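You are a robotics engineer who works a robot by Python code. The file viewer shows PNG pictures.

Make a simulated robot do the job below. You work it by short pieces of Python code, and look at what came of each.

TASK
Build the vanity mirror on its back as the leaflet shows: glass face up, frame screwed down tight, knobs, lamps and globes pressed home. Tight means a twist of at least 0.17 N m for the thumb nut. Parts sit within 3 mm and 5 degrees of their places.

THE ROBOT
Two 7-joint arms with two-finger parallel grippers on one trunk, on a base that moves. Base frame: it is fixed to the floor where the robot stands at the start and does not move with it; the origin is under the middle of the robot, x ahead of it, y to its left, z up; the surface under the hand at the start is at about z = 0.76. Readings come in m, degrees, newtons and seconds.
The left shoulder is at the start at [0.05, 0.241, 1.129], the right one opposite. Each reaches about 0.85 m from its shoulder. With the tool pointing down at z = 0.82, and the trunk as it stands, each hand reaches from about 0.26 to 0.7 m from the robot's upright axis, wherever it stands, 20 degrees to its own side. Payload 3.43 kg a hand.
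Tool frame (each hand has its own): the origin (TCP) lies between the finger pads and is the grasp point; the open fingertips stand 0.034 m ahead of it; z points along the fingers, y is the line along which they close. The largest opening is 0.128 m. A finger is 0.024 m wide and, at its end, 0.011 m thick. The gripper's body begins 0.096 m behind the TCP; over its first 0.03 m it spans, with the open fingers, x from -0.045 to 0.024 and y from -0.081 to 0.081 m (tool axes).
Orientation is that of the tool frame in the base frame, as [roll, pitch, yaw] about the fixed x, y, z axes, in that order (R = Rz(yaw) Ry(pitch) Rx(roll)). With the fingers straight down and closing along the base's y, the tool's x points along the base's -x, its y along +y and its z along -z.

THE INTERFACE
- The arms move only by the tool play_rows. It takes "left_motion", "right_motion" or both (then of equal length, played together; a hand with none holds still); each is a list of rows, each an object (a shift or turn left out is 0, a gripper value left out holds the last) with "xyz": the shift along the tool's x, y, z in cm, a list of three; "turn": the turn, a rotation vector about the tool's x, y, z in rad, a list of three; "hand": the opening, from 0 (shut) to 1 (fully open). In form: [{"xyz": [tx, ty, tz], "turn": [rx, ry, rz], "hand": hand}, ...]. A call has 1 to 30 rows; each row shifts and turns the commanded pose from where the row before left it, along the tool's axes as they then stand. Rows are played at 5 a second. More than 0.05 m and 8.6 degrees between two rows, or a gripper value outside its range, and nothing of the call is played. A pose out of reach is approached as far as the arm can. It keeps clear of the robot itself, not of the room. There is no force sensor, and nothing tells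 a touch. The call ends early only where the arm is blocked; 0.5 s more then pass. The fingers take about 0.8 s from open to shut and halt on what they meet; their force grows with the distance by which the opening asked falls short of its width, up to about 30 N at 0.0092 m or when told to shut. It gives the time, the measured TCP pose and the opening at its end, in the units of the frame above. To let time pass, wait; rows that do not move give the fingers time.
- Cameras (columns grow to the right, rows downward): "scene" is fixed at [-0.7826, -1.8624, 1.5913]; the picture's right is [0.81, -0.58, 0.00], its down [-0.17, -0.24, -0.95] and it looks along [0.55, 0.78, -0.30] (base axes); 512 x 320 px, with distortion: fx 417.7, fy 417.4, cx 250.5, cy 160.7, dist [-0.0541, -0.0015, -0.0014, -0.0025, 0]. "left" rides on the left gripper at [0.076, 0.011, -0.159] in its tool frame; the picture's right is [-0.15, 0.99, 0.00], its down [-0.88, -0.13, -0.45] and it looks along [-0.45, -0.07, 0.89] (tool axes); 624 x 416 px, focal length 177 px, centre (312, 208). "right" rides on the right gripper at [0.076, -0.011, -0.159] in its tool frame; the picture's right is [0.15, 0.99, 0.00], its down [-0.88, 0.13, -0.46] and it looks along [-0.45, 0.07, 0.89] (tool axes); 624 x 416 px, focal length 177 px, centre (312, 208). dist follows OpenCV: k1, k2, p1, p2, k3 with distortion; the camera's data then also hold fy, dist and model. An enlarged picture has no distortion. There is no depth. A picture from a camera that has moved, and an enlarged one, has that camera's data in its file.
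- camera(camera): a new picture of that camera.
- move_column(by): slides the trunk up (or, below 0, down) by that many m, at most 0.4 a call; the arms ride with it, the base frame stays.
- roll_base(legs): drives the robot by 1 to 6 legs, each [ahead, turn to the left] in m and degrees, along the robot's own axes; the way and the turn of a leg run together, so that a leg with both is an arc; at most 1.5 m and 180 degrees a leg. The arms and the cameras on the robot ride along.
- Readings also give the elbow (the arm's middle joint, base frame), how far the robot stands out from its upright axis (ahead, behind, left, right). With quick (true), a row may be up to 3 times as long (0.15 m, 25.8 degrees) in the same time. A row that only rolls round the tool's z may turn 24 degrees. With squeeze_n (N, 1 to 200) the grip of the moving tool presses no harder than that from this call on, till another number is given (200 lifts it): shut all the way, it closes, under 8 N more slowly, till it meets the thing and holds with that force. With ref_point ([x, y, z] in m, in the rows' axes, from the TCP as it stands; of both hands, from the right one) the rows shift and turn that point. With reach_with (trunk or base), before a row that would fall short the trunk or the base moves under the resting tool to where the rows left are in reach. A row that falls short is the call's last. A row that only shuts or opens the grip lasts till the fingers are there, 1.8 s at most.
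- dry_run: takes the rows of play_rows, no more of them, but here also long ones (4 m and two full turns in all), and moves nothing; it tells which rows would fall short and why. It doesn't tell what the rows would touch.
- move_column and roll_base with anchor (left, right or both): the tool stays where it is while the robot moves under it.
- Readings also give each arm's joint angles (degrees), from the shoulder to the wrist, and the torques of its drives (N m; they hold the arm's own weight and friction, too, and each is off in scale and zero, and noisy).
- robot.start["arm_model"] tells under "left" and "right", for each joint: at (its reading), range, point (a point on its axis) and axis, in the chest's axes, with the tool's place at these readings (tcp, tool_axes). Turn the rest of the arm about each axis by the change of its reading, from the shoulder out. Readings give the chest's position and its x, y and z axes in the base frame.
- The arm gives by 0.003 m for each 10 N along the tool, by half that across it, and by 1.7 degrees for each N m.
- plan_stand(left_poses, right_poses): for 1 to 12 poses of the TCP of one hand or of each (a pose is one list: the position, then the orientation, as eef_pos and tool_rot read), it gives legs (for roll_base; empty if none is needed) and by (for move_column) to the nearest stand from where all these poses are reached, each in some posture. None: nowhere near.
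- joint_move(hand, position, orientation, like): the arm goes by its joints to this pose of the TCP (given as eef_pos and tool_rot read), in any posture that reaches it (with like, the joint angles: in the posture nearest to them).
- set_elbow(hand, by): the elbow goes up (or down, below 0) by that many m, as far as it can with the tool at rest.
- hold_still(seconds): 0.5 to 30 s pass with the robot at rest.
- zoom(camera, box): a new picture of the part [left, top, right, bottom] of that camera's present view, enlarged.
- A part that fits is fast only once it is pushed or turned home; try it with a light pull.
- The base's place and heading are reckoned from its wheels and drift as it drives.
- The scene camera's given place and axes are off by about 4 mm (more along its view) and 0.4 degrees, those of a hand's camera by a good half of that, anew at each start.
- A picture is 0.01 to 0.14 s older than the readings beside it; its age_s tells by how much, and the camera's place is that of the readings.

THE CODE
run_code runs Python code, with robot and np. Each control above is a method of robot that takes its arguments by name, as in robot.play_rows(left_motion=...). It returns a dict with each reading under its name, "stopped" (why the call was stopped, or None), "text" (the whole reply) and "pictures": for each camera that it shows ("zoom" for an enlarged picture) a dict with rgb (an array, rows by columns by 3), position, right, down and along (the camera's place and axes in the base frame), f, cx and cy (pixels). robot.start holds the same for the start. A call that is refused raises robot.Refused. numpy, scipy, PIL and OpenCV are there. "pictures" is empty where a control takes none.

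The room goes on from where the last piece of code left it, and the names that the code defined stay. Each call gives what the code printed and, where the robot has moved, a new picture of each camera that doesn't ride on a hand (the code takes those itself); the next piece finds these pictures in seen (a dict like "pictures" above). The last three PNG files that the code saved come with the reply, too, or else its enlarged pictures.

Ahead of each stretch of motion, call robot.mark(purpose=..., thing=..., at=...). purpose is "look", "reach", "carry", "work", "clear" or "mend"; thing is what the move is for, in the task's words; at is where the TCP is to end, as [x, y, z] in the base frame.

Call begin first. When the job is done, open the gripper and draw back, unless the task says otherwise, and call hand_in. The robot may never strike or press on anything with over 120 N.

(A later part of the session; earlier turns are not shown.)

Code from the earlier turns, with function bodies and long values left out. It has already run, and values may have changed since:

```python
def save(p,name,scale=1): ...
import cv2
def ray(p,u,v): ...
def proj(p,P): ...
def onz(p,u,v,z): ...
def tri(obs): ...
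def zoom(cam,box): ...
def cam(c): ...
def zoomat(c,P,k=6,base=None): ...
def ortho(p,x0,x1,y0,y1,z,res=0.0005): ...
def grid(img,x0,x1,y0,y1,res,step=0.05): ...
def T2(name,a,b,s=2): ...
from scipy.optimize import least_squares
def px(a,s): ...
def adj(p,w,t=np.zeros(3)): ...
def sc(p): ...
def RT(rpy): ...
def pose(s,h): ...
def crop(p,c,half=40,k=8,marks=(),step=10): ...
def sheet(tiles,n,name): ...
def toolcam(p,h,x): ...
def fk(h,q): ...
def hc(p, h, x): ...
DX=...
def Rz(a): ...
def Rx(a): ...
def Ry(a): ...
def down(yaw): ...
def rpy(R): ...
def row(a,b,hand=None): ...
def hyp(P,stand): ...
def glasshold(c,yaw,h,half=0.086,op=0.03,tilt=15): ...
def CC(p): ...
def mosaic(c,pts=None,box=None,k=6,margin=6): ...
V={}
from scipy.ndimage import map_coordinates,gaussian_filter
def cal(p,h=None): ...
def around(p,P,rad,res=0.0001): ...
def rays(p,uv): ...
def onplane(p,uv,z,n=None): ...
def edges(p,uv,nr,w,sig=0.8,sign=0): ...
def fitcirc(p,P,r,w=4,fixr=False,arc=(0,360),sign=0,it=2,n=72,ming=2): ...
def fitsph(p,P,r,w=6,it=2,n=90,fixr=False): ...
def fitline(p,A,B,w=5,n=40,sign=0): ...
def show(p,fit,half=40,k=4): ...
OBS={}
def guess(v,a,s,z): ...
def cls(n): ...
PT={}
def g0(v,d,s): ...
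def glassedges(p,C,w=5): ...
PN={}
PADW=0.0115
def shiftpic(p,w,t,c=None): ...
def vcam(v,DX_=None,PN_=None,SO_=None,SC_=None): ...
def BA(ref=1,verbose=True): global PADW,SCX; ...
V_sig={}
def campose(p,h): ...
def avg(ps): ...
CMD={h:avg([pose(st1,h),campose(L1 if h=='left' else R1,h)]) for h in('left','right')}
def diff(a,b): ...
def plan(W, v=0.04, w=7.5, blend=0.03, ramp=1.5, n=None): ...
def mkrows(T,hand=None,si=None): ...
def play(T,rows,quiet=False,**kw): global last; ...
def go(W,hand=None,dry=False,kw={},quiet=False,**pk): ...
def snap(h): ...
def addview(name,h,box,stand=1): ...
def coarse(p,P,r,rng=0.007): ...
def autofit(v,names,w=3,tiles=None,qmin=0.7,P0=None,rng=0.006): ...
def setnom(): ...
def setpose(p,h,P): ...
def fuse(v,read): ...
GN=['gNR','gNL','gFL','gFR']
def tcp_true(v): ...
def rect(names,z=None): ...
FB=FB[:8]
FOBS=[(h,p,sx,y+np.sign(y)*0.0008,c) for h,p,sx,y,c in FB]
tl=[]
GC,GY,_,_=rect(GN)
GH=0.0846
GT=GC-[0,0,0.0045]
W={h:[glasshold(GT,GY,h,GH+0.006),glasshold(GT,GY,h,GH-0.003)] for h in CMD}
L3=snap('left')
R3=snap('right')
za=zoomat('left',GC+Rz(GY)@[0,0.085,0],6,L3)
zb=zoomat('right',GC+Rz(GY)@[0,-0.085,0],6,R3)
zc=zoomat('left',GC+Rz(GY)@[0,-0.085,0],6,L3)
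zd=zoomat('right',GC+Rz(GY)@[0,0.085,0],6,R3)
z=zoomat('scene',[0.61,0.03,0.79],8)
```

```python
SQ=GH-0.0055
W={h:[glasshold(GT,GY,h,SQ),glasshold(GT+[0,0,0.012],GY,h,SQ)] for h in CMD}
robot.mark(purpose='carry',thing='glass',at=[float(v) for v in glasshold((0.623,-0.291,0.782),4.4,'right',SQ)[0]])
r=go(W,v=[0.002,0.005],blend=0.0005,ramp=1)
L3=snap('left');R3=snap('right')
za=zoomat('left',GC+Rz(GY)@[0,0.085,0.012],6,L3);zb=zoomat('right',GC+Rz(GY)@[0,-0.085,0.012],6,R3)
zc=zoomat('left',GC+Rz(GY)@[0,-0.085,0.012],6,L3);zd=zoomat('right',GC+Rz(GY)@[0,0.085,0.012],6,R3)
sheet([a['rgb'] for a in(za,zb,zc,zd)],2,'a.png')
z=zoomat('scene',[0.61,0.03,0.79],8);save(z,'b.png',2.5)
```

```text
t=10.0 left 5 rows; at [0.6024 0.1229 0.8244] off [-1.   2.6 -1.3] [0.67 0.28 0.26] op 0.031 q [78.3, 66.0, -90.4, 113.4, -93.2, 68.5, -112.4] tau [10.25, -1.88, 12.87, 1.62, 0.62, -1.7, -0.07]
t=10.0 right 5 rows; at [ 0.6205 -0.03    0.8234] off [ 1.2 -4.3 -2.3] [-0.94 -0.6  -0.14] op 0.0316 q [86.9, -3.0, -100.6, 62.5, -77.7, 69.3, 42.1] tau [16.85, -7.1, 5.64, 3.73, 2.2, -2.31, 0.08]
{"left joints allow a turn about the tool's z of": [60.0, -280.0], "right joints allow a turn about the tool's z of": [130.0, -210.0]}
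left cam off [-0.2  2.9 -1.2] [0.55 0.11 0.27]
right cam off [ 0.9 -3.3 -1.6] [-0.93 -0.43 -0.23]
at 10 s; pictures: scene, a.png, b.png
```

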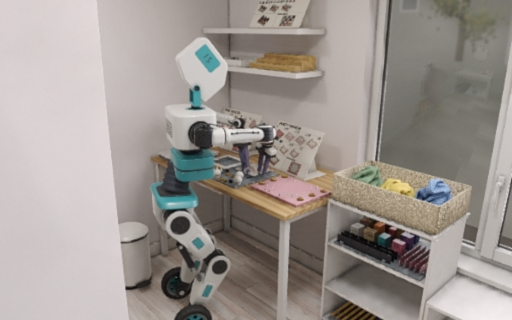

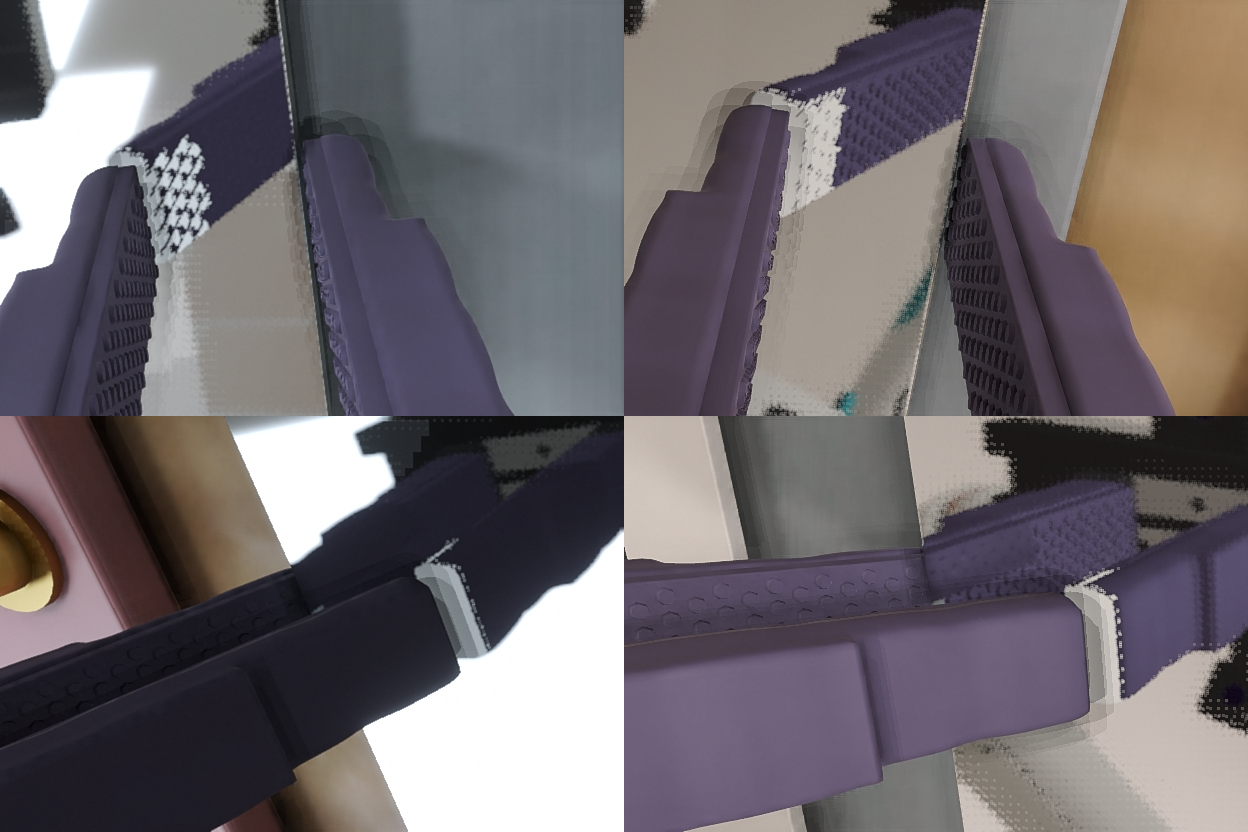

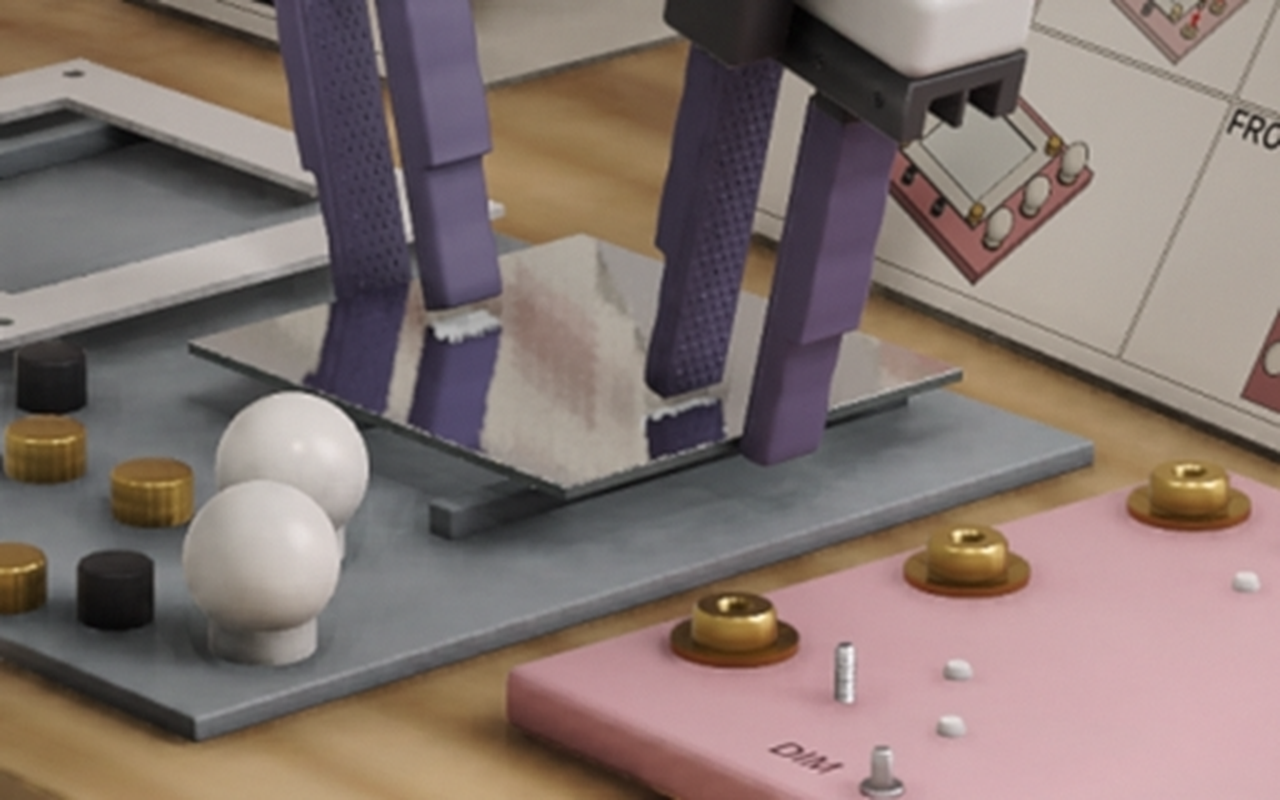

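```python
BC,BY,_,_=rect(['pRN','pLN','pLF','pRF'])
def gh(c,z,yaw): return {h:glasshold([c[0],c[1],z],yaw,h,SQ) for h in CMD}
ws=[gh(GC+[0,-0.01,0],0.822,GY),gh(BC,0.822,BY),gh(BC,0.790,BY)]
W={h:[w[h] for w in ws] for h in CMD}
r=go(W,v=[0.02,0.026,0.012],blend=[0.025,0.018],ramp=3)
L4=snap('left');R4=snap('right');save(L4,'l.png',2);save(R4,'r.png',2)
z=zoomat('scene',[0.62,-0.29,0.79],7);save(z,'b.png',2.5)
```

```text
t=14.3 left 20 rows; at [ 0.621  -0.2139  0.8259] off [ 3.5  4.  -0.8] [1.08 0.28 0.12] op 0.031 q [80.4, 4.1, -89.9, 67.2, -96.3, 72.0, -98.1] tau [15.13, -3.64, 13.49, 0.84, 0.06, -2.08, 0.01]
t=14.3 right 20 rows; at [ 0.6278 -0.3698  0.8252] off [-0.9 -5.5 -1.5] [-0.66 -0.55 -0.49] op 0.0317 q [85.3, 33.4, -96.8, 61.5, -74.7, 77.3, 6.9] tau [16.37, -7.11, 4.83, 4.74, 3.28, -0.24, -0.11]
{"left joints allow a turn about the tool's z of": [70.0, -270.0], "right joints allow a turn about the tool's z of": [170.0, -180.0]}
left cam off [ 2.8  1.6 -0.8] [0.97 0.26 0.02]
right cam off [-1.4 -4.8 -1. ] [-0.74 -0.5  -0.48]
at 14 s; pictures: scene, l.png, r.png, b.png
```

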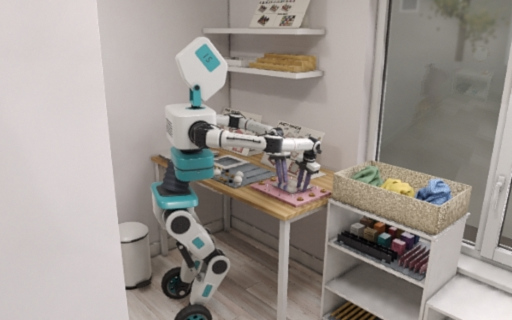

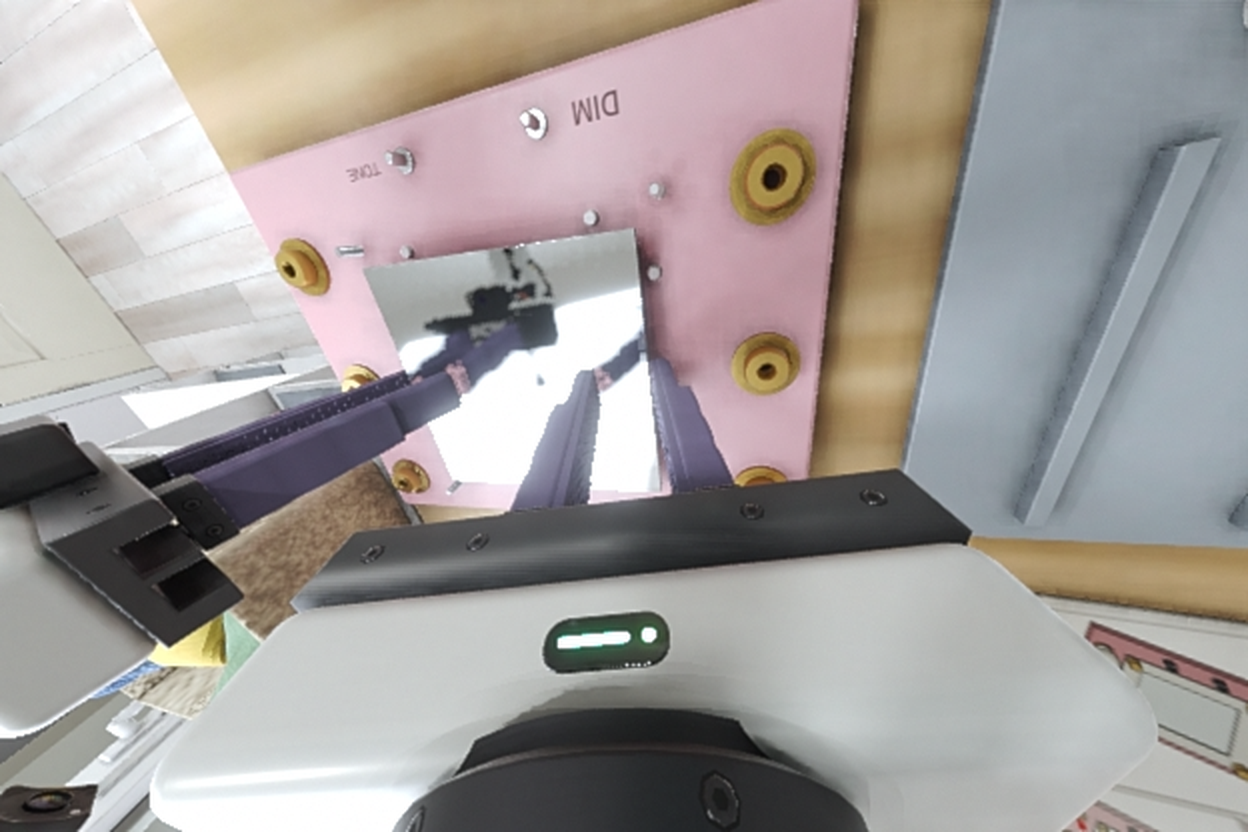

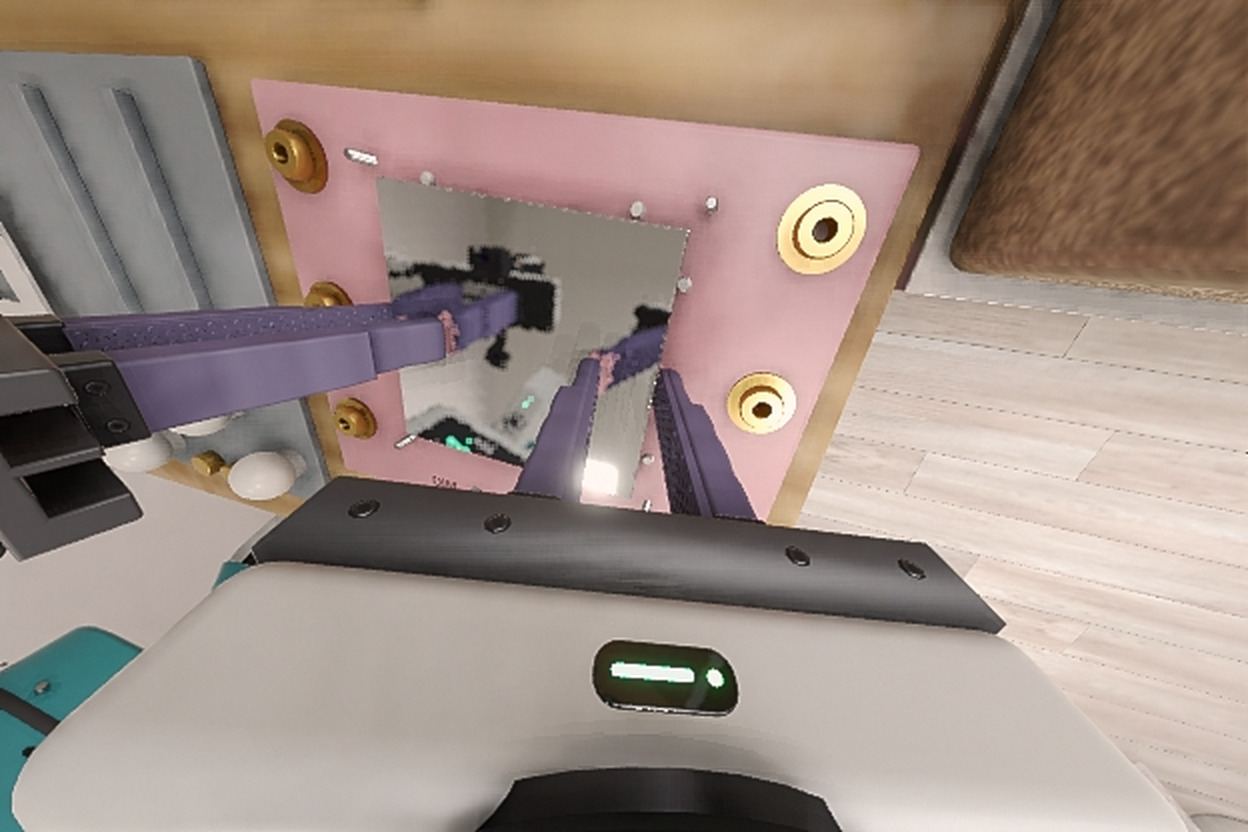

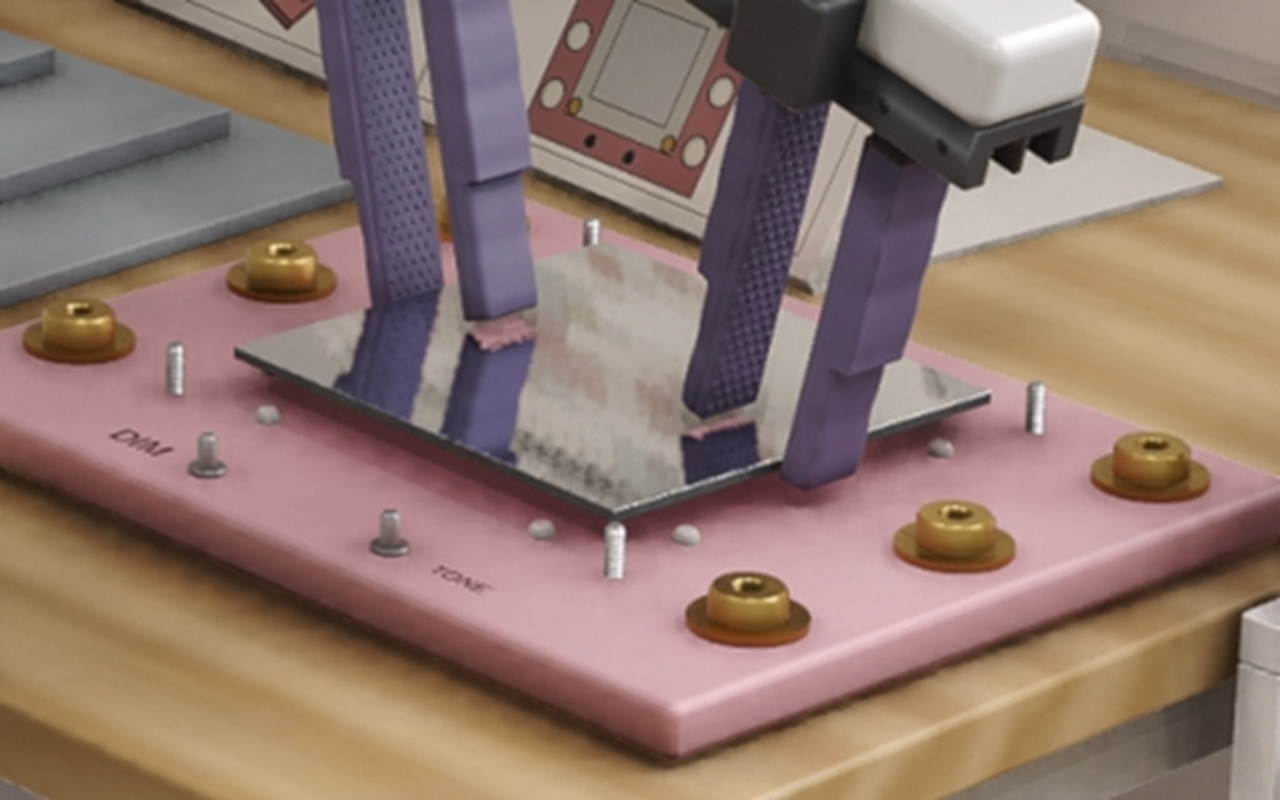

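```python
def addview(name,h,box,stand=1):
    m=mosaic(h,box=box);m.update(h=h,stand=stand,pose=name,cmd=CMD[h],op=last[h+'_opening']);V[name]=m;fuse(name,pose(last,h));V_sig[name]=(0.0012,0.0007);return m
addview('L4','left',[125,40,420,255]);addview('R4','right',[125,50,440,260])
tl=[]
autofit('L4',['sNL','sML','sNR','sFR','pLN','pNL','pNR','tNL','dim','tone','tNR'],3,tl,qmin=.6,rng=0.004)
autofit('R4',['sFL','sFR','sMR','sNL','pFL','pFR','pRN','tFR','tFL'],3,tl,qmin=.6,rng=0.004)
sheet(tl,7,'a.png')
gp={'L4':dict(gNR=(363,268),gNL=(634,229),gFL=(660,492)),'R4':dict(gFL=(375,177),gFR=(689,230),gNL=(404,434),gNR=(631,499))}
tl=[]
for v,b in(('L4',L4),('R4',R4)):
    for n,a in gp[v].items():
        u=np.array(px(a,2));c=(u-[b['cx'],b['cy']])/b['f']*V[v]['f']+[V[v]['cx'],V[v]['cy']];tl.append(crop(V[v],c,20,8))
sheet(tl,4,'b.png')
```

```text
low L4 sFR 0.58
at 14 s; pictures: a.png, b.png
```

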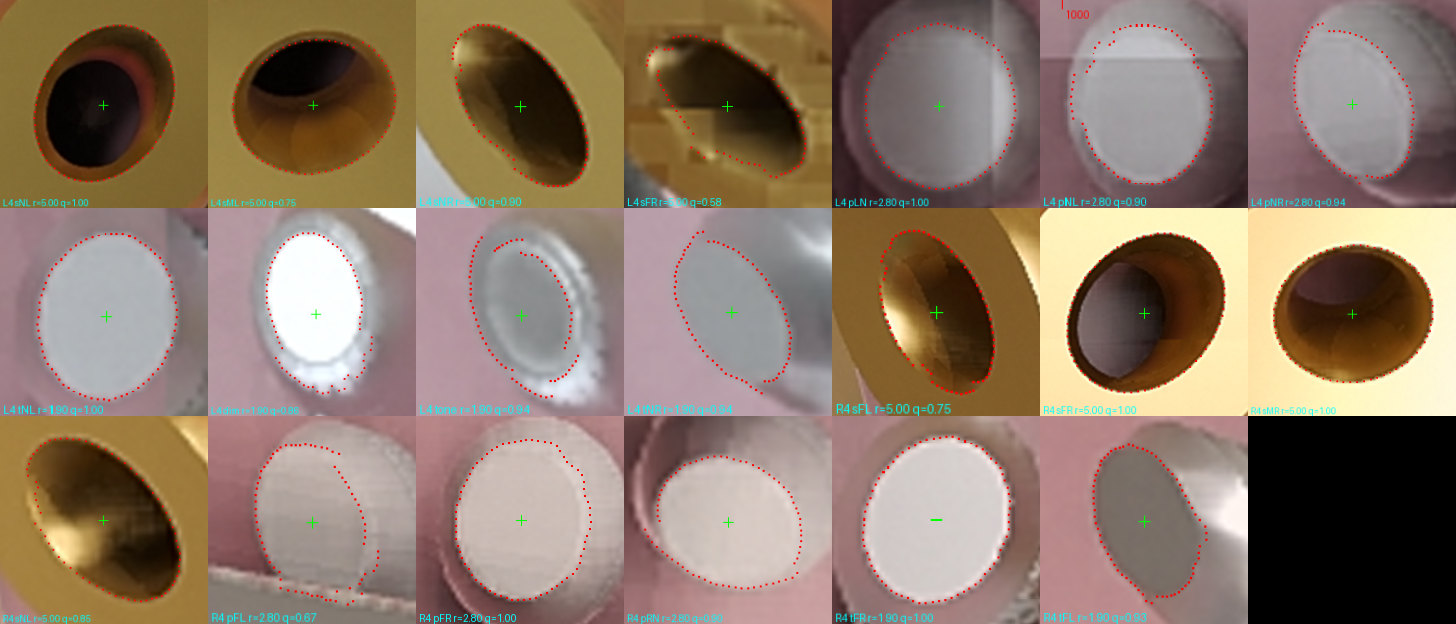

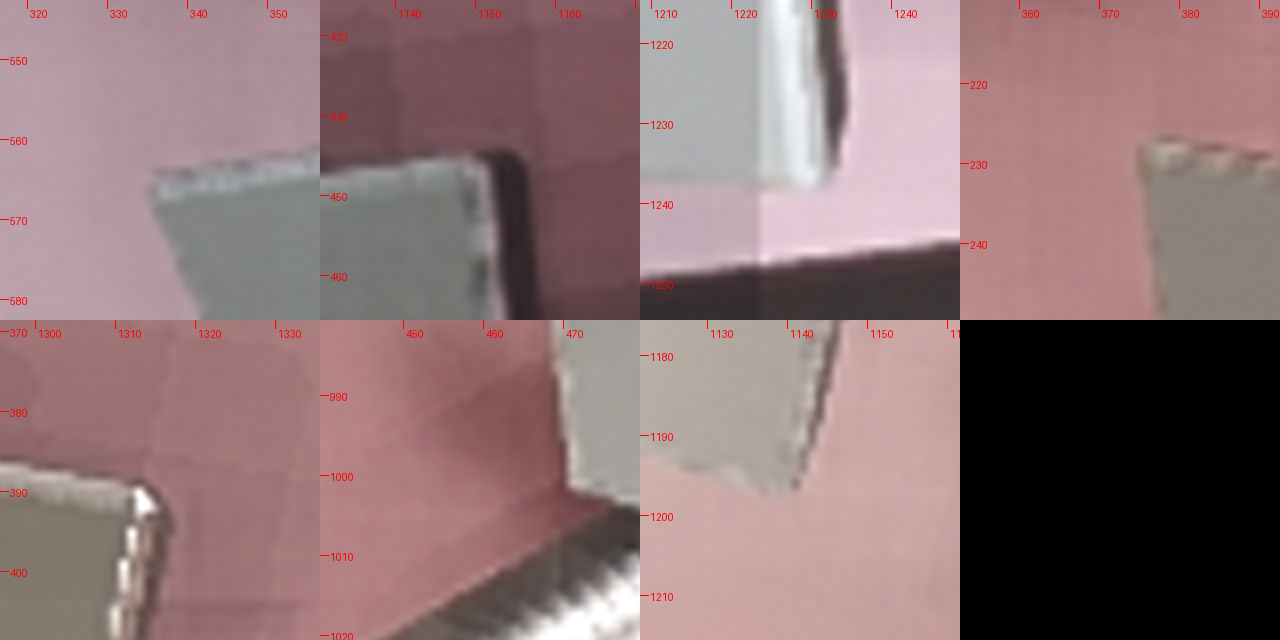

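```python
for k in(('R4','pFL'),('R4','sFL'),('L4','sML')): OBS.pop(k,None)
BA()
def fitrigid(model,obs,c0,yaw0,flat=False):
    def P(x): return {n:x[:3]+Rz(x[3])@Rx(x[4])@Ry(x[5])@np.array(m) for n,m in model.items()}
    def f(x):
        pt=P(x);return np.r_[np.concatenate([proj(q,pt[n])-uv for q,n,uv in obs]),x[4:]*(100 if flat else 0.1)]
    s=least_squares(f,np.r_[c0,yaw0,0,0],x_scale=[1e-3]*3+[.3]*3);print('rigid',s.x,'res',np.round(s.fun[:-2],1));return s.x,P(s.x)
GM=dict(gNR=(-.0798,-.0849,0),gNL=(-.0798,.0849,0),gFL=(.0798,.0849,0),gFR=(.0798,-.0849,0))
ob=[(vcam('L4'),n,a) for n,a in dict(gNR=(334.3,564.3),gNL=(1151.6,444.4),gFL=(1232.6,1238.6)).items()]+[(vcam('R4'),n,a) for n,a in dict(gFL=(374.8,226.8),gFR=(1315.8,389.6),gNL=(470.8,1002),gNR=(1140.8,1198.3)).items()]
gx,_=fitrigid(GM,ob,BC,BY)
print('pegs',rect(['pRN','pLN','pLF','pRF']),rect(['pNR','pNL','pFL','pFR']));print('studs',rect(['tNR','tNL','tFL','tFR']))
for v in('L4','R4'):
    P,Rm=tcp_true(v);print(v,'true - cmd',*diff(V[v]['cmd'],(P,Rm)),'pad tip',P+Rm@np.array([0,V[v]['op']/2,0.034]))
# board surface: compare the lettering in two views
tl=[]
for z in(0.777,0.779,0.781):
    a=ortho(vcam('L4'),0.478,0.513,-0.25,-0.215,z,0.0001);b=ortho(vcam('R1'),0.478,0.513,-0.25,-0.215,z,0.0001);c=ortho(vcam('L2'),0.478,0.513,-0.25,-0.215,z,0.0001)
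    g=lambda im:cv2.normalize(im[...,0],None,0,255,cv2.NORM_MINMAX)
    tl.append(np.stack([g(a),g(b),g(c)],-1))
    print(z,cv2.phaseCorrelate(g(a).astype(np.float32),g(c).astype(np.float32),cv2.createHanningWindow(g(a).shape[::-1],cv2.CV_32F)))
sheet(tl,3,'a.png')
```

```text
cost 71.52440113557503 DX {'left': array([ 1.  ,  2.28,  1.04, -0.54,  0.21, -2.08]), 'right': array([ 1.01, -1.57, -0.92, -2.01, -0.41,  4.51])} SC [-0.0032 -0.0015  0.0022  0.0116 -0.0113 -0.0012] pw 0.011734195558211648
SO {0: array([0.0002, 0.0013, 0.0101])}
{'L0': array([ 0.6,  0.3, -0.2, -0.1,  0.3, -0.7]), 'L1': array([ 0. , -0.6,  0.4,  0.5,  0.6,  0.2]), 'L2': array([ 0.3,  1.2,  0.1, -0. , -0.3,  0.2]), 'L4': array([-0.5, -0.4, -0.7, -0.9,  0.2,  0.2]), 'R0': array([-0. , -0.1,  0.3,  0.1, -0.2,  0.1]), 'R1': array([0.7, 0.5, 0. , 0.3, 0.7, 0. ]), 'R2': array([-0.8,  0. , -0.2, -0.2, -0.4, -0.3]), 'R4': array([ 0.1,  0.7,  0.1,  0.2, -0.6,  0.2])}
{'G': np.float64(0.7815), 'd': np.float64(0.7915), 'g': np.float64(0.7938), 'h': np.float64(0.7818), 'k': np.float64(0.7841), 'l': np.float64(0.803), 'n': np.float64(0.7809), 'p': np.float64(0.7833), 's': np.float64(0.7918), 't': np.float64(0.7957)}
L1 rms 0.40 {'n4': 1.0}
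L2 rms 0.29 {}
L4 rms 0.33 {}
Lm rms 0.50 {'n1': 1.1}
R1 rms 0.36 {'dim': 0.9}
R2 rms 0.20 {}
R4 rms 0.08 {}
Rm rms 0.32 {}
Rp rms 0.19 {}
Sb rms 0.60 {}
Sm rms 0.72 {'hFL': 0.9, 'gNL': 1.1, 'gFR': 1.0, 'gFL': 1.5}
rigid [ 0.6245 -0.2926  0.794   3.2344  0.4117  0.3354] res [-0.3  0.5  0.5  0.2  0.5 -1.1 -0.8 -0.1  0.8  0.6 -0.  -0.1  0.5 -0.1]
pegs (array([ 0.6232, -0.2908,  0.7833]), np.float64(4.391644855964907), np.float64(0.10984509444992234), np.float64(0.1797327193569736)) (array([ 0.6232, -0.2908,  0.7833]), np.float64(4.377070073069429), np.float64(0.16978465463742703), np.float64(0.11979349603446772))
studs (array([ 0.6232, -0.2908,  0.7957]), np.float64(4.384008571909399), np.float64(0.1817222097512723), np.float64(0.191685655290241))
L4 true - cmd [ 2.3  2.9 -0.6] [1.   0.25 0.03] pad tip [ 0.6191 -0.2083  0.7894]
R4 true - cmd [-1.1 -5.8 -1. ] [-0.69 -0.48 -0.48] pad tip [ 0.6284 -0.377   0.7889]
0.777 ((46.99673490813882, -2.5352202953878873), 0.7168936297334271)
0.779 ((16.68293248630158, -0.4379911079872443), 0.6678001837082851)
0.781 ((-15.814423415593325, 1.8648985712806336), 0.7002512218334057)
at 14 s; pictures: a.png
```

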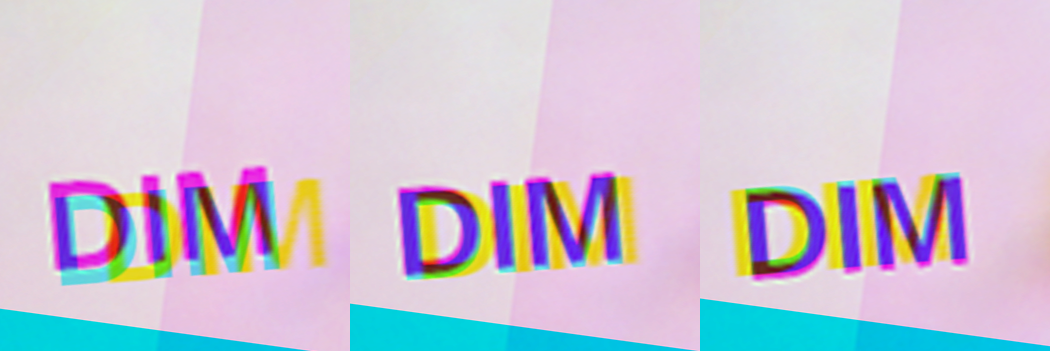

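```python
BC,BY,_,_=rect(['pRN','pLN','pLF','pRF']);BZ=0.780
SQ=GH-0.0025
w=gh(BC,0.7845,BY+0.3)
r=go({h:[w[h]] for h in CMD},v=0.002,ramp=1)
def pnp(name,h,names,box,tiles=None,rng=0.004,qmin=.6,verbose=True):
    addview(name,h,box,STAND);o=autofit(name,names,3,tiles,qmin=qmin,rng=rng);ns=list(o)
    def f(x):
        q=vcam(name,PN_={name:x});e=(proj(q,np.array([PT[n] for n in ns]))-np.array([OBS[name,n] for n in ns])).ravel()/0.5
        return np.r_[np.sign(e)*np.sqrt(8*(np.sqrt(1+e*e/4)-1)),x[:3]/0.0015,x[3:]/0.001]
    s=least_squares(f,np.zeros(6),x_scale=1e-3);PN[name]=s.x;q=vcam(name)
    if verbose: print(name,'corr',np.round(s.x*1000,1),{n:round(float(np.linalg.norm(proj(q,PT[n])-OBS[name,n])),1) for n in ns},'true - cmd',*diff(CMD[h],tcp_true(name)))
    return q
STAND=1
qL=pnp('L5','left',['sNL','sNR','pLN','pNL','pNR','tNL','dim','tNR'],[125,40,420,255])
qR=pnp('R5','right',['sFR','sMR','sNL','pFR','pRN','pRF','tFR','tFL'],[125,50,440,260])
tl=[];ob=[]
for q,ns in((qL,['gNR','gNL','gFL']),(qR,['gFL','gFR','gNL','gNR'])):
    for n in ns:
        c=proj(q,np.r_[BC[:2],0.789]+Rz(BY)@GM[n]);tl.append(crop(q,c,20,8,[c]))
sheet(tl,4,'b.png')
```

```text
t=15.7 left 5 rows; at [ 0.6169 -0.2129  0.8202] off [-0.1  1.7 -1. ] [0.59 0.15 0.11] op 0.0303 q [80.0, 4.8, -90.2, 68.5, -97.0, 71.2, -97.0] tau [14.26, -1.84, 11.89, 0.9, 0.05, -1.12, -0.07]
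t=15.7 right 5 rows; at [ 0.6295 -0.3687  0.8195] off [ 0.  -1.7 -1.7] [-0.36 -0.53 -0.59] op 0.0313 q [84.6, 33.0, -96.7, 60.4, -74.4, 77.0, 5.8] tau [17.43, -3.05, 4.75, 2.43, 1.87, -0.09, -0.12]
{"left joints allow a turn about the tool's z of": [70.0, -270.0], "right joints allow a turn about the tool's z of": [170.0, -170.0]}
L5 corr [ 1.1 -0.1 -0.1 -0.1  0.3  0.9] {'sNL': 0.4, 'sNR': 0.1, 'pLN': 0.2, 'pNL': 0.2, 'pNR': 0.1, 'tNL': 0.2, 'dim': 0.2, 'tNR': 0.3} true - cmd [0.9 0.9 0.2] [0.67 0.1  0.11]
R5 corr [ 0.1  1.7 -0.1 -0.5 -1.3  0.2] {'sFR': 0.0, 'sMR': 0.0, 'sNL': 0.3, 'pFR': 0.2, 'pRN': 0.0, 'pRF': 0.2, 'tFR': 0.1, 'tFL': 0.1} true - cmd [-0.8 -2.7 -1.2] [-0.33 -0.42 -0.55]
at 16 s; pictures: scene, b.png
```

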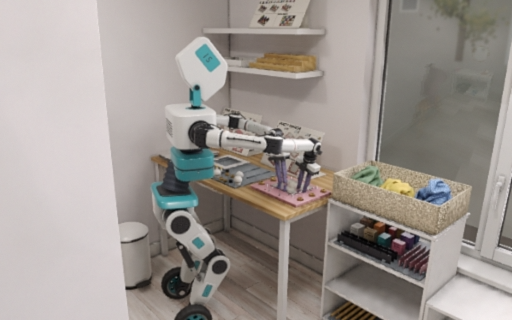

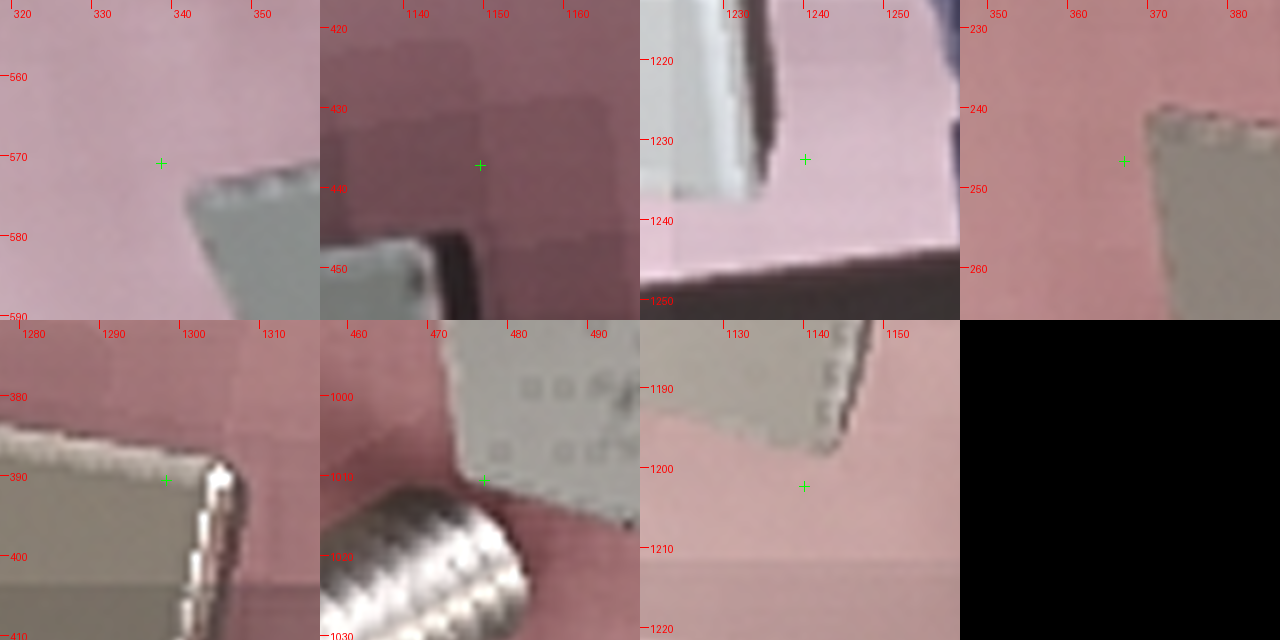

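```python
ob=[(qL,n,a) for n,a in dict(gNR=(341,574.3),gNL=(1143.5,445.6),gFL=(1235,1238.3)).items()]+[(qR,n,a) for n,a in dict(gFL=(369.5,239.8),gFR=(1307,387.6),gNL=(474,1010.6),gNR=(1144,1199)).items()]
gx,_=fitrigid(GM,ob,BC,BY);print(BC,BY)
for v in('L5','R5'):
    P,Rm=tcp_true(v);print(v,'pad tip',P+Rm@np.array([0,V[v]['op']/2,0.034]))
```

```text
rigid [ 0.6241 -0.2916  0.7889  4.2431  0.7875  0.395 ] res [-0.2  0.1  0.3  0.4  0.4 -0.8 -0.6  0.1  0.6  0.3 -0.  -0.1  0.4 -0.1]
[ 0.6232 -0.2908  0.7833] 4.391644855964907
L5 pad tip [ 0.6173 -0.2075  0.7847]
R5 pad tip [ 0.6294 -0.3761  0.7832]
at 16 s; pictures: none, as the robot has not moved
```

```python
c=BC+[-0.0009,0,0]
def gh2(half): return {h:glasshold([c[0],c[1],z],BY+0.05,h,half) for h,z in(('left',0.7826),('right',0.7836))}
ws=[gh2(GH-0.0018),gh2(GH+0.0015),gh2(GH+0.005)]
r=go({h:[w[h] for w in ws] for h in CMD},v=[0.001,0.0009,0.002],blend=0,ramp=1)
qL=pnp('L6','left',['sNL','sNR','pLN','pNL','pNR','tNL','dim','tNR'],[125,40,420,255])
qR=pnp('R6','right',['sFR','sMR','sNL','pFR','pRN','pRF','tFR','tFL'],[125,50,440,260])
tl=[];ob=[]
for q,ns in((qL,['gNR','gNL','gFL']),(qR,['gFL','gFR','gNL','gNR'])):
    for n in ns:
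        c_=proj(q,np.r_[BC[:2],0.783]+Rz(BY)@GM[n]);tl.append(crop(q,c_,20,8,[c_]))
sheet(tl,4,'a.png')
z=zoomat('scene',[0.62,-0.29,0.79],8);save(z,'b.png',2.5)
```

```text
t=17.7 left 9 rows; at [ 0.6172 -0.2079  0.8196] off [ 1.4 -0.8  0.3] [-0.2  -0.02  0.36] op 0.0298 q [79.7, 6.4, -90.3, 70.8, -97.5, 70.3, -96.3] tau [13.52, -0.77, 9.45, 0.45, -0.01, -0.22, -0.07]
t=17.7 right 9 rows; at [ 0.6277 -0.3734  0.8198] off [-1.1  1.1 -0.5] [ 0.24 -0.48  0.06] op 0.0302 q [84.3, 33.4, -96.4, 59.8, -73.9, 77.3, 4.5] tau [17.2, 0.34, 3.99, 0.41, 0.39, 0.03, -0.09]
{"left joints allow a turn about the tool's z of": [70.0, -270.0], "right joints allow a turn about the tool's z of": [170.0, -170.0]}
L6 corr [ 1.2  0.5  0.   0.  -1.   0.4] {'sNL': 0.1, 'sNR': 0.2, 'pLN': 0.2, 'pNL': 0.1, 'pNR': 0.2, 'tNL': 0.1, 'dim': 0.3, 'tNR': 0.3} true - cmd [ 0.9 -1.6  0.6] [-0.12 -0.01  0.35]
R6 corr [-0.2  0.4 -2.3 -0.3 -0.6 -0.6] {'sFR': 0.3, 'sMR': 0.4, 'sNL': 0.1, 'pFR': 0.5, 'pRN': 0.3, 'pRF': 0.1, 'tFR': 0.1, 'tFL': 0.1} true - cmd [-1.6  0.4 -0.4] [ 0.25 -0.39 -0.09]
at 18 s; pictures: scene, a.png, b.png
```

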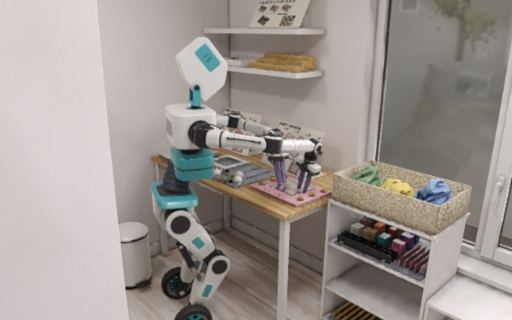

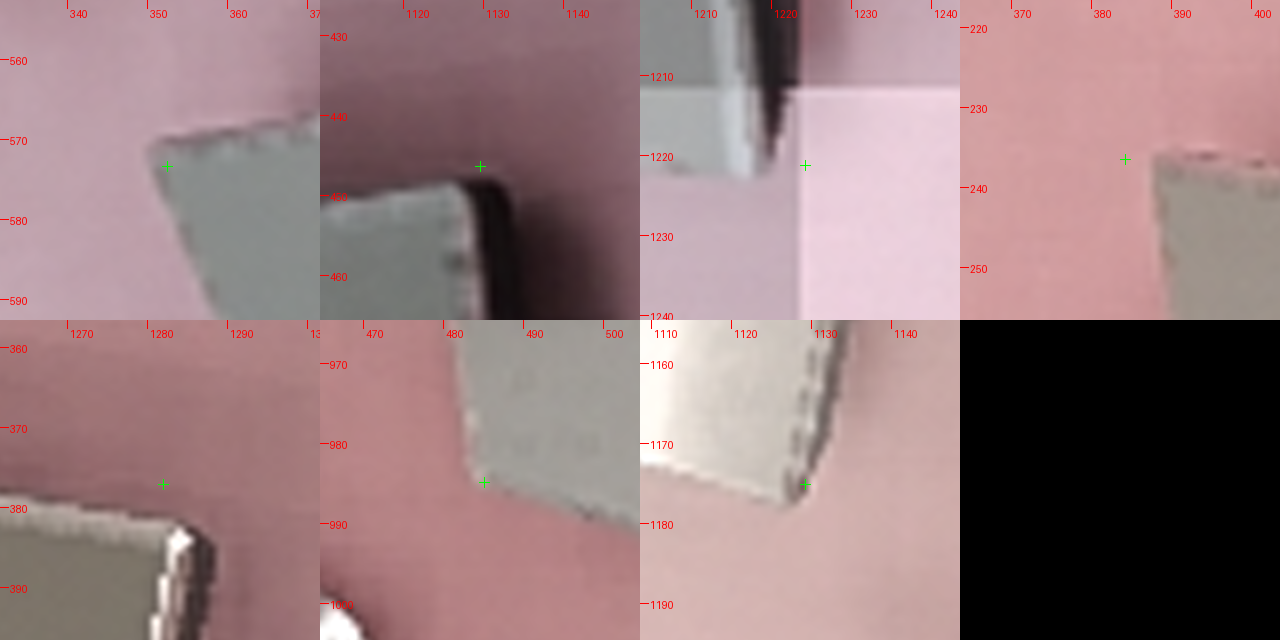

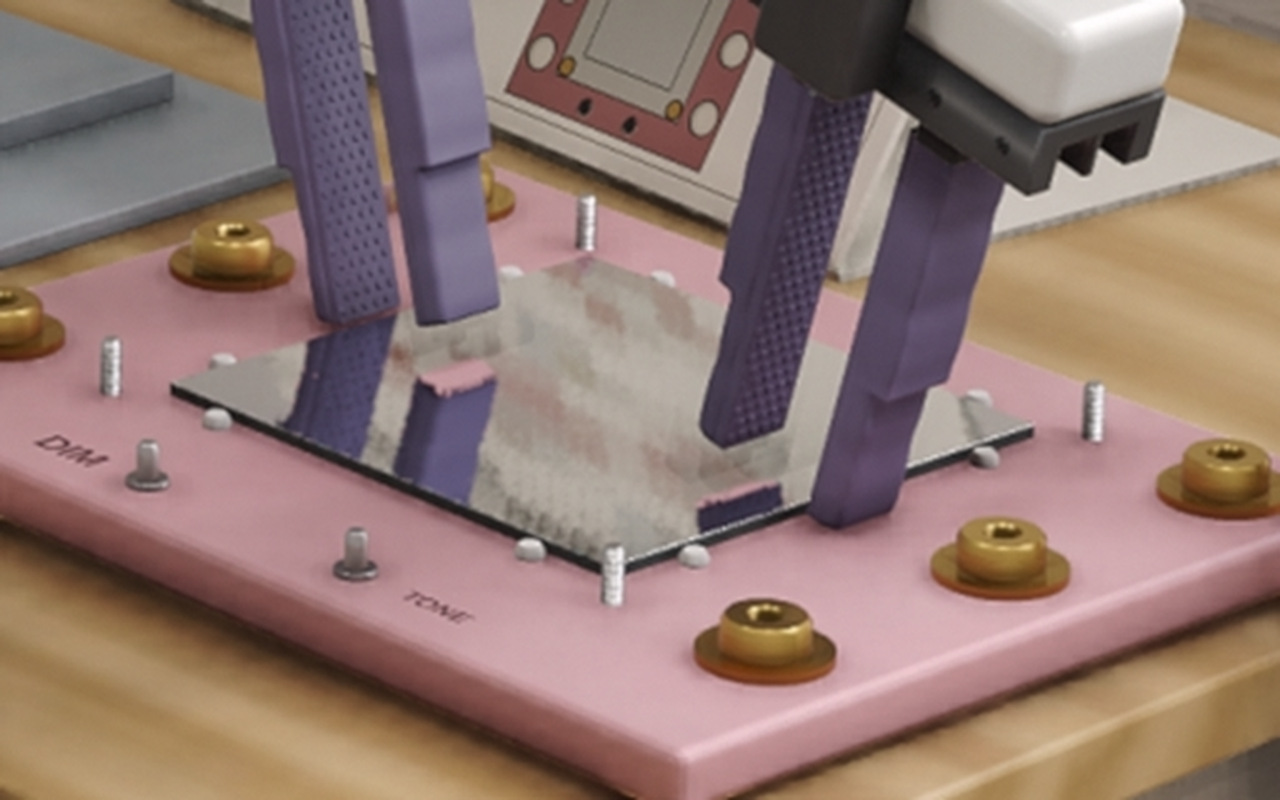

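```python
ob=[(qL,n,a) for n,a in dict(gNR=(349.3,570.2),gNL=(1128.6,447.5),gFL=(1220,1223.3)).items()]+[(qR,n,a) for n,a in dict(gFL=(387.5,235.5),gFR=(1286.5,381.7),gNL=(483.3,985),gNR=(1128,1178.2)).items()]
gx,_=fitrigid(GM,ob,BC,BY);print(BC,BY)
FCn,FY,_,_=rect(['hNR','hNL','hFL','hFR']);print(FCn,FY)
def rectview(q,c,yaw,hx,hy,res):
    xs=np.arange(hx,-hx,-res);ys=np.arange(hy,-hy,-res);Y,X=np.meshgrid(ys,xs)
    P=np.stack([X,Y,0*X],-1)@Rz(yaw).T+c;uv=proj(q,P).astype(np.float32);return cv2.remap(q['rgb'],uv[...,0],uv[...,1],cv2.INTER_CUBIC)
a=rectview(vcam('L1'),FCn,FY,0.12,0.13,0.00025);grid(a,-0.12,0.12,-0.13,0.13,0.00025,0.02).save('a.png')
pr=a[380:420].mean((0,2));g=np.abs(np.gradient(gaussian_filter(pr,1)));i=[k for k in range(1,len(g)-1) if g[k]>4 and g[k]>=g[k-1] and g[k]>g[k+1]];print([(round(0.13-k*0.00025,4),round(g[k])) for k in i])
pr=a[:,380:420].mean((1,2));g=np.abs(np.gradient(gaussian_filter(pr,1)));i=[k for k in range(1,len(g)-1) if g[k]>4 and g[k]>=g[k-1] and g[k]>g[k+1]];print([(round(0.12-k*0.00025,4),round(g[k])) for k in i])
z=zoomat('scene',[0.58,0.25,0.78],10);save(z,'b.png',2.5)
```

```text
rigid [ 0.623  -0.2913  0.7833  4.0952  0.0561  0.1249] res [-0.   0.3  0.1  0.7  0.4 -0.8 -0.6 -0.2 -0.   0.7  0.1  0.   0.6  0.3]
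[ 0.6232 -0.2908  0.7833] 4.391644855964907
[0.5855 0.3026 0.7818] 6.26590456978665
[(0.1087, 33), (0.0768, 13), (0.0748, 29), (0.0602, 22), (0.0518, 4), (0.0505, 6), (0.0457, 5), (-0.0542, 5), (-0.0585, 11), (-0.11, 5), (-0.1245, 5), (-0.1287, 6)]
[(0.1037, 18), (0.0717, 15), (0.069, 26), (0.0643, 5), (0.0577, 6), (-0.072, 34), (-0.1038, 21), (-0.1053, 21), (-0.1093, 4)]
at 18 s; pictures: a.png, b.png
```

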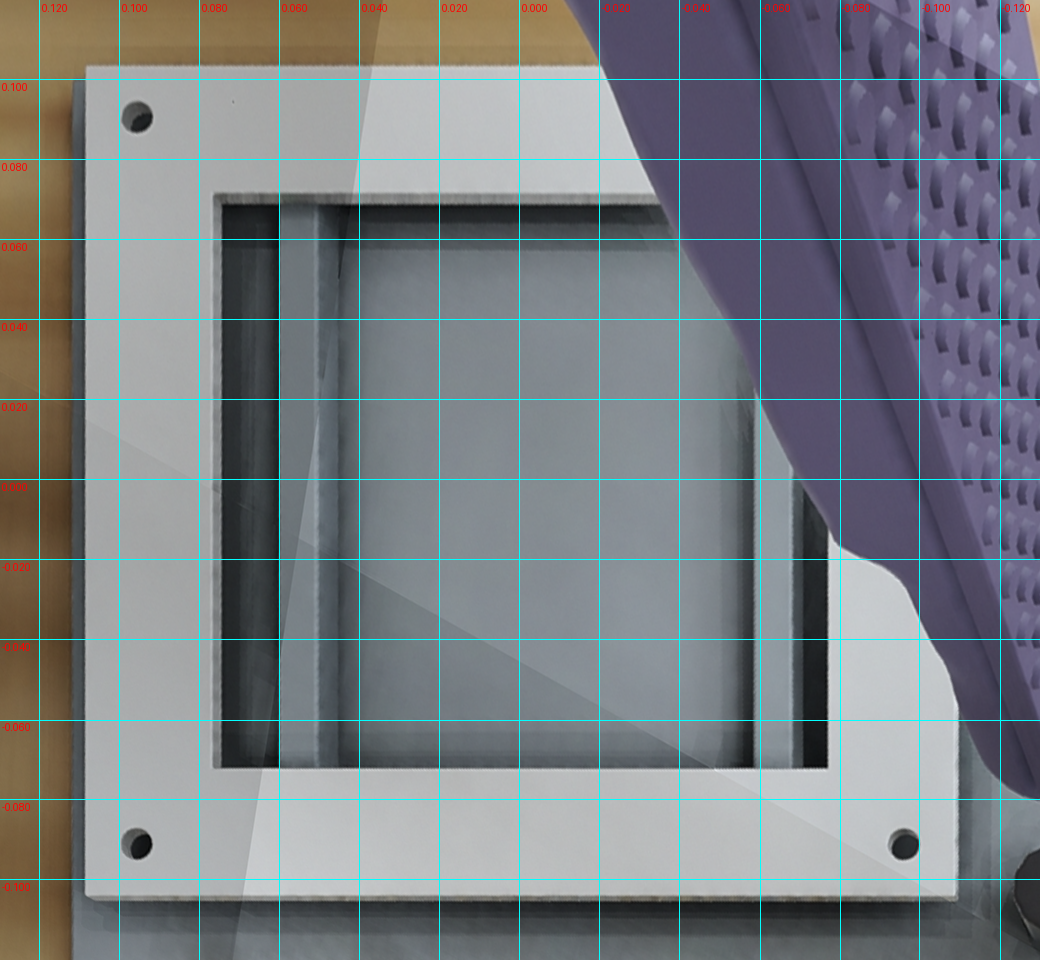

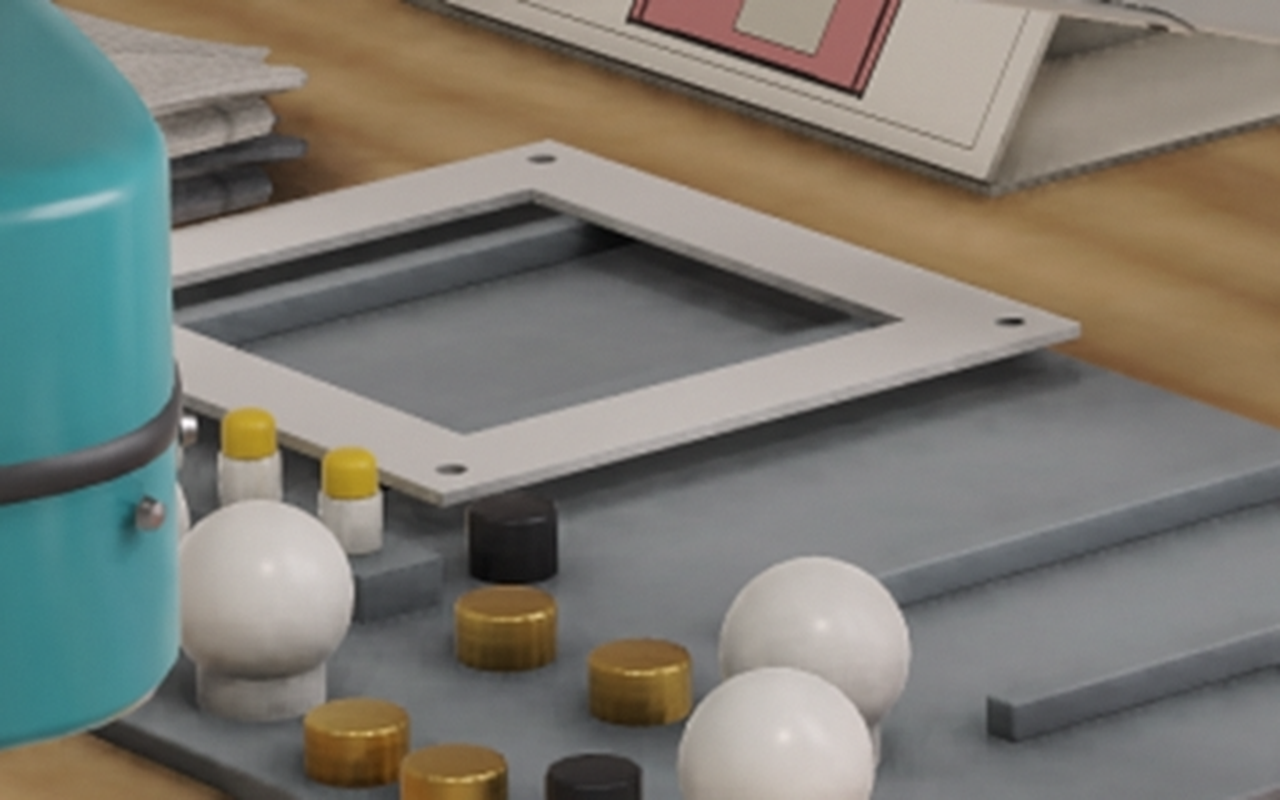

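```python
for k in list(OBS):
    pass
UN={h:[(CMD[h],tcp_true(v))] for h,v in(('left','L6'),('right','R6'))}
for h,v in(('left','L2'),('right','R2')): P=tcp_true(v);UN[h].append((P,P))
def grip_at(P,yaw,ztip): return np.array([P[0],P[1],ztip+0.034]),down(yaw)
FG=FCn+Rz(FY)@[0,0.093,0]
up=lambda P,dz,d=(0,0):(P[0]+np.array([d[0],d[1],dz]),P[1])
W={'left':[up(CMD['left'],0.06,(0,0.012)),(np.array([FG[0],FG[1]-0.02,0.885]),down(FY)),grip_at(FG,FY,0.7818+0.014)],
   'right':[up(CMD['right'],0.05,(0,-0.012)),(np.array([0.60,-0.455,0.895]),CMD['right'][1]),(np.array([0.60,-0.456,0.895]),CMD['right'][1])]}
robot.mark(purpose='reach',thing='frame',at=[float(v) for v in grip_at(FG,FY,0.7755)[0]])
r=go(W,hand={'left':[(1.2,0.039)]},v=[0.025,0.045,0.025],blend=[0.03,0.035],ramp=2)
L7=snap('left');save(L7,'l.png',2)
```

```text
t=22.1 left 20 rows; at [0.5744 0.395  0.8272] off [-0.9 -0.1 -2.6] [-0.21  0.08  0.13] op 0.0394 q [77.3, 95.8, -89.9, 107.6, -92.4, 77.7, -147.2] tau [4.47, 1.21, 9.38, -0.25, -0.08, -0.05, -0.03]
t=22.1 right 20 rows; at [ 0.5981 -0.4554  0.8933] off [-1.9  0.6 -1.7] [ 0.24 -0.48  0.06] op 0.0303 q [92.3, 42.8, -95.7, 60.1, -71.3, 87.4, -2.5] tau [16.62, -1.41, 3.77, 0.37, 0.45, 0.02, -0.08]
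{"left joints allow a turn about the tool's z of": [20.0, -320.0], "right joints allow a turn about the tool's z of": [180.0, -170.0]}
left cam off [-0.2 -2.4 -2.9] [-0.19 -0.03  0.06]
at 22 s; pictures: scene, l.png
```

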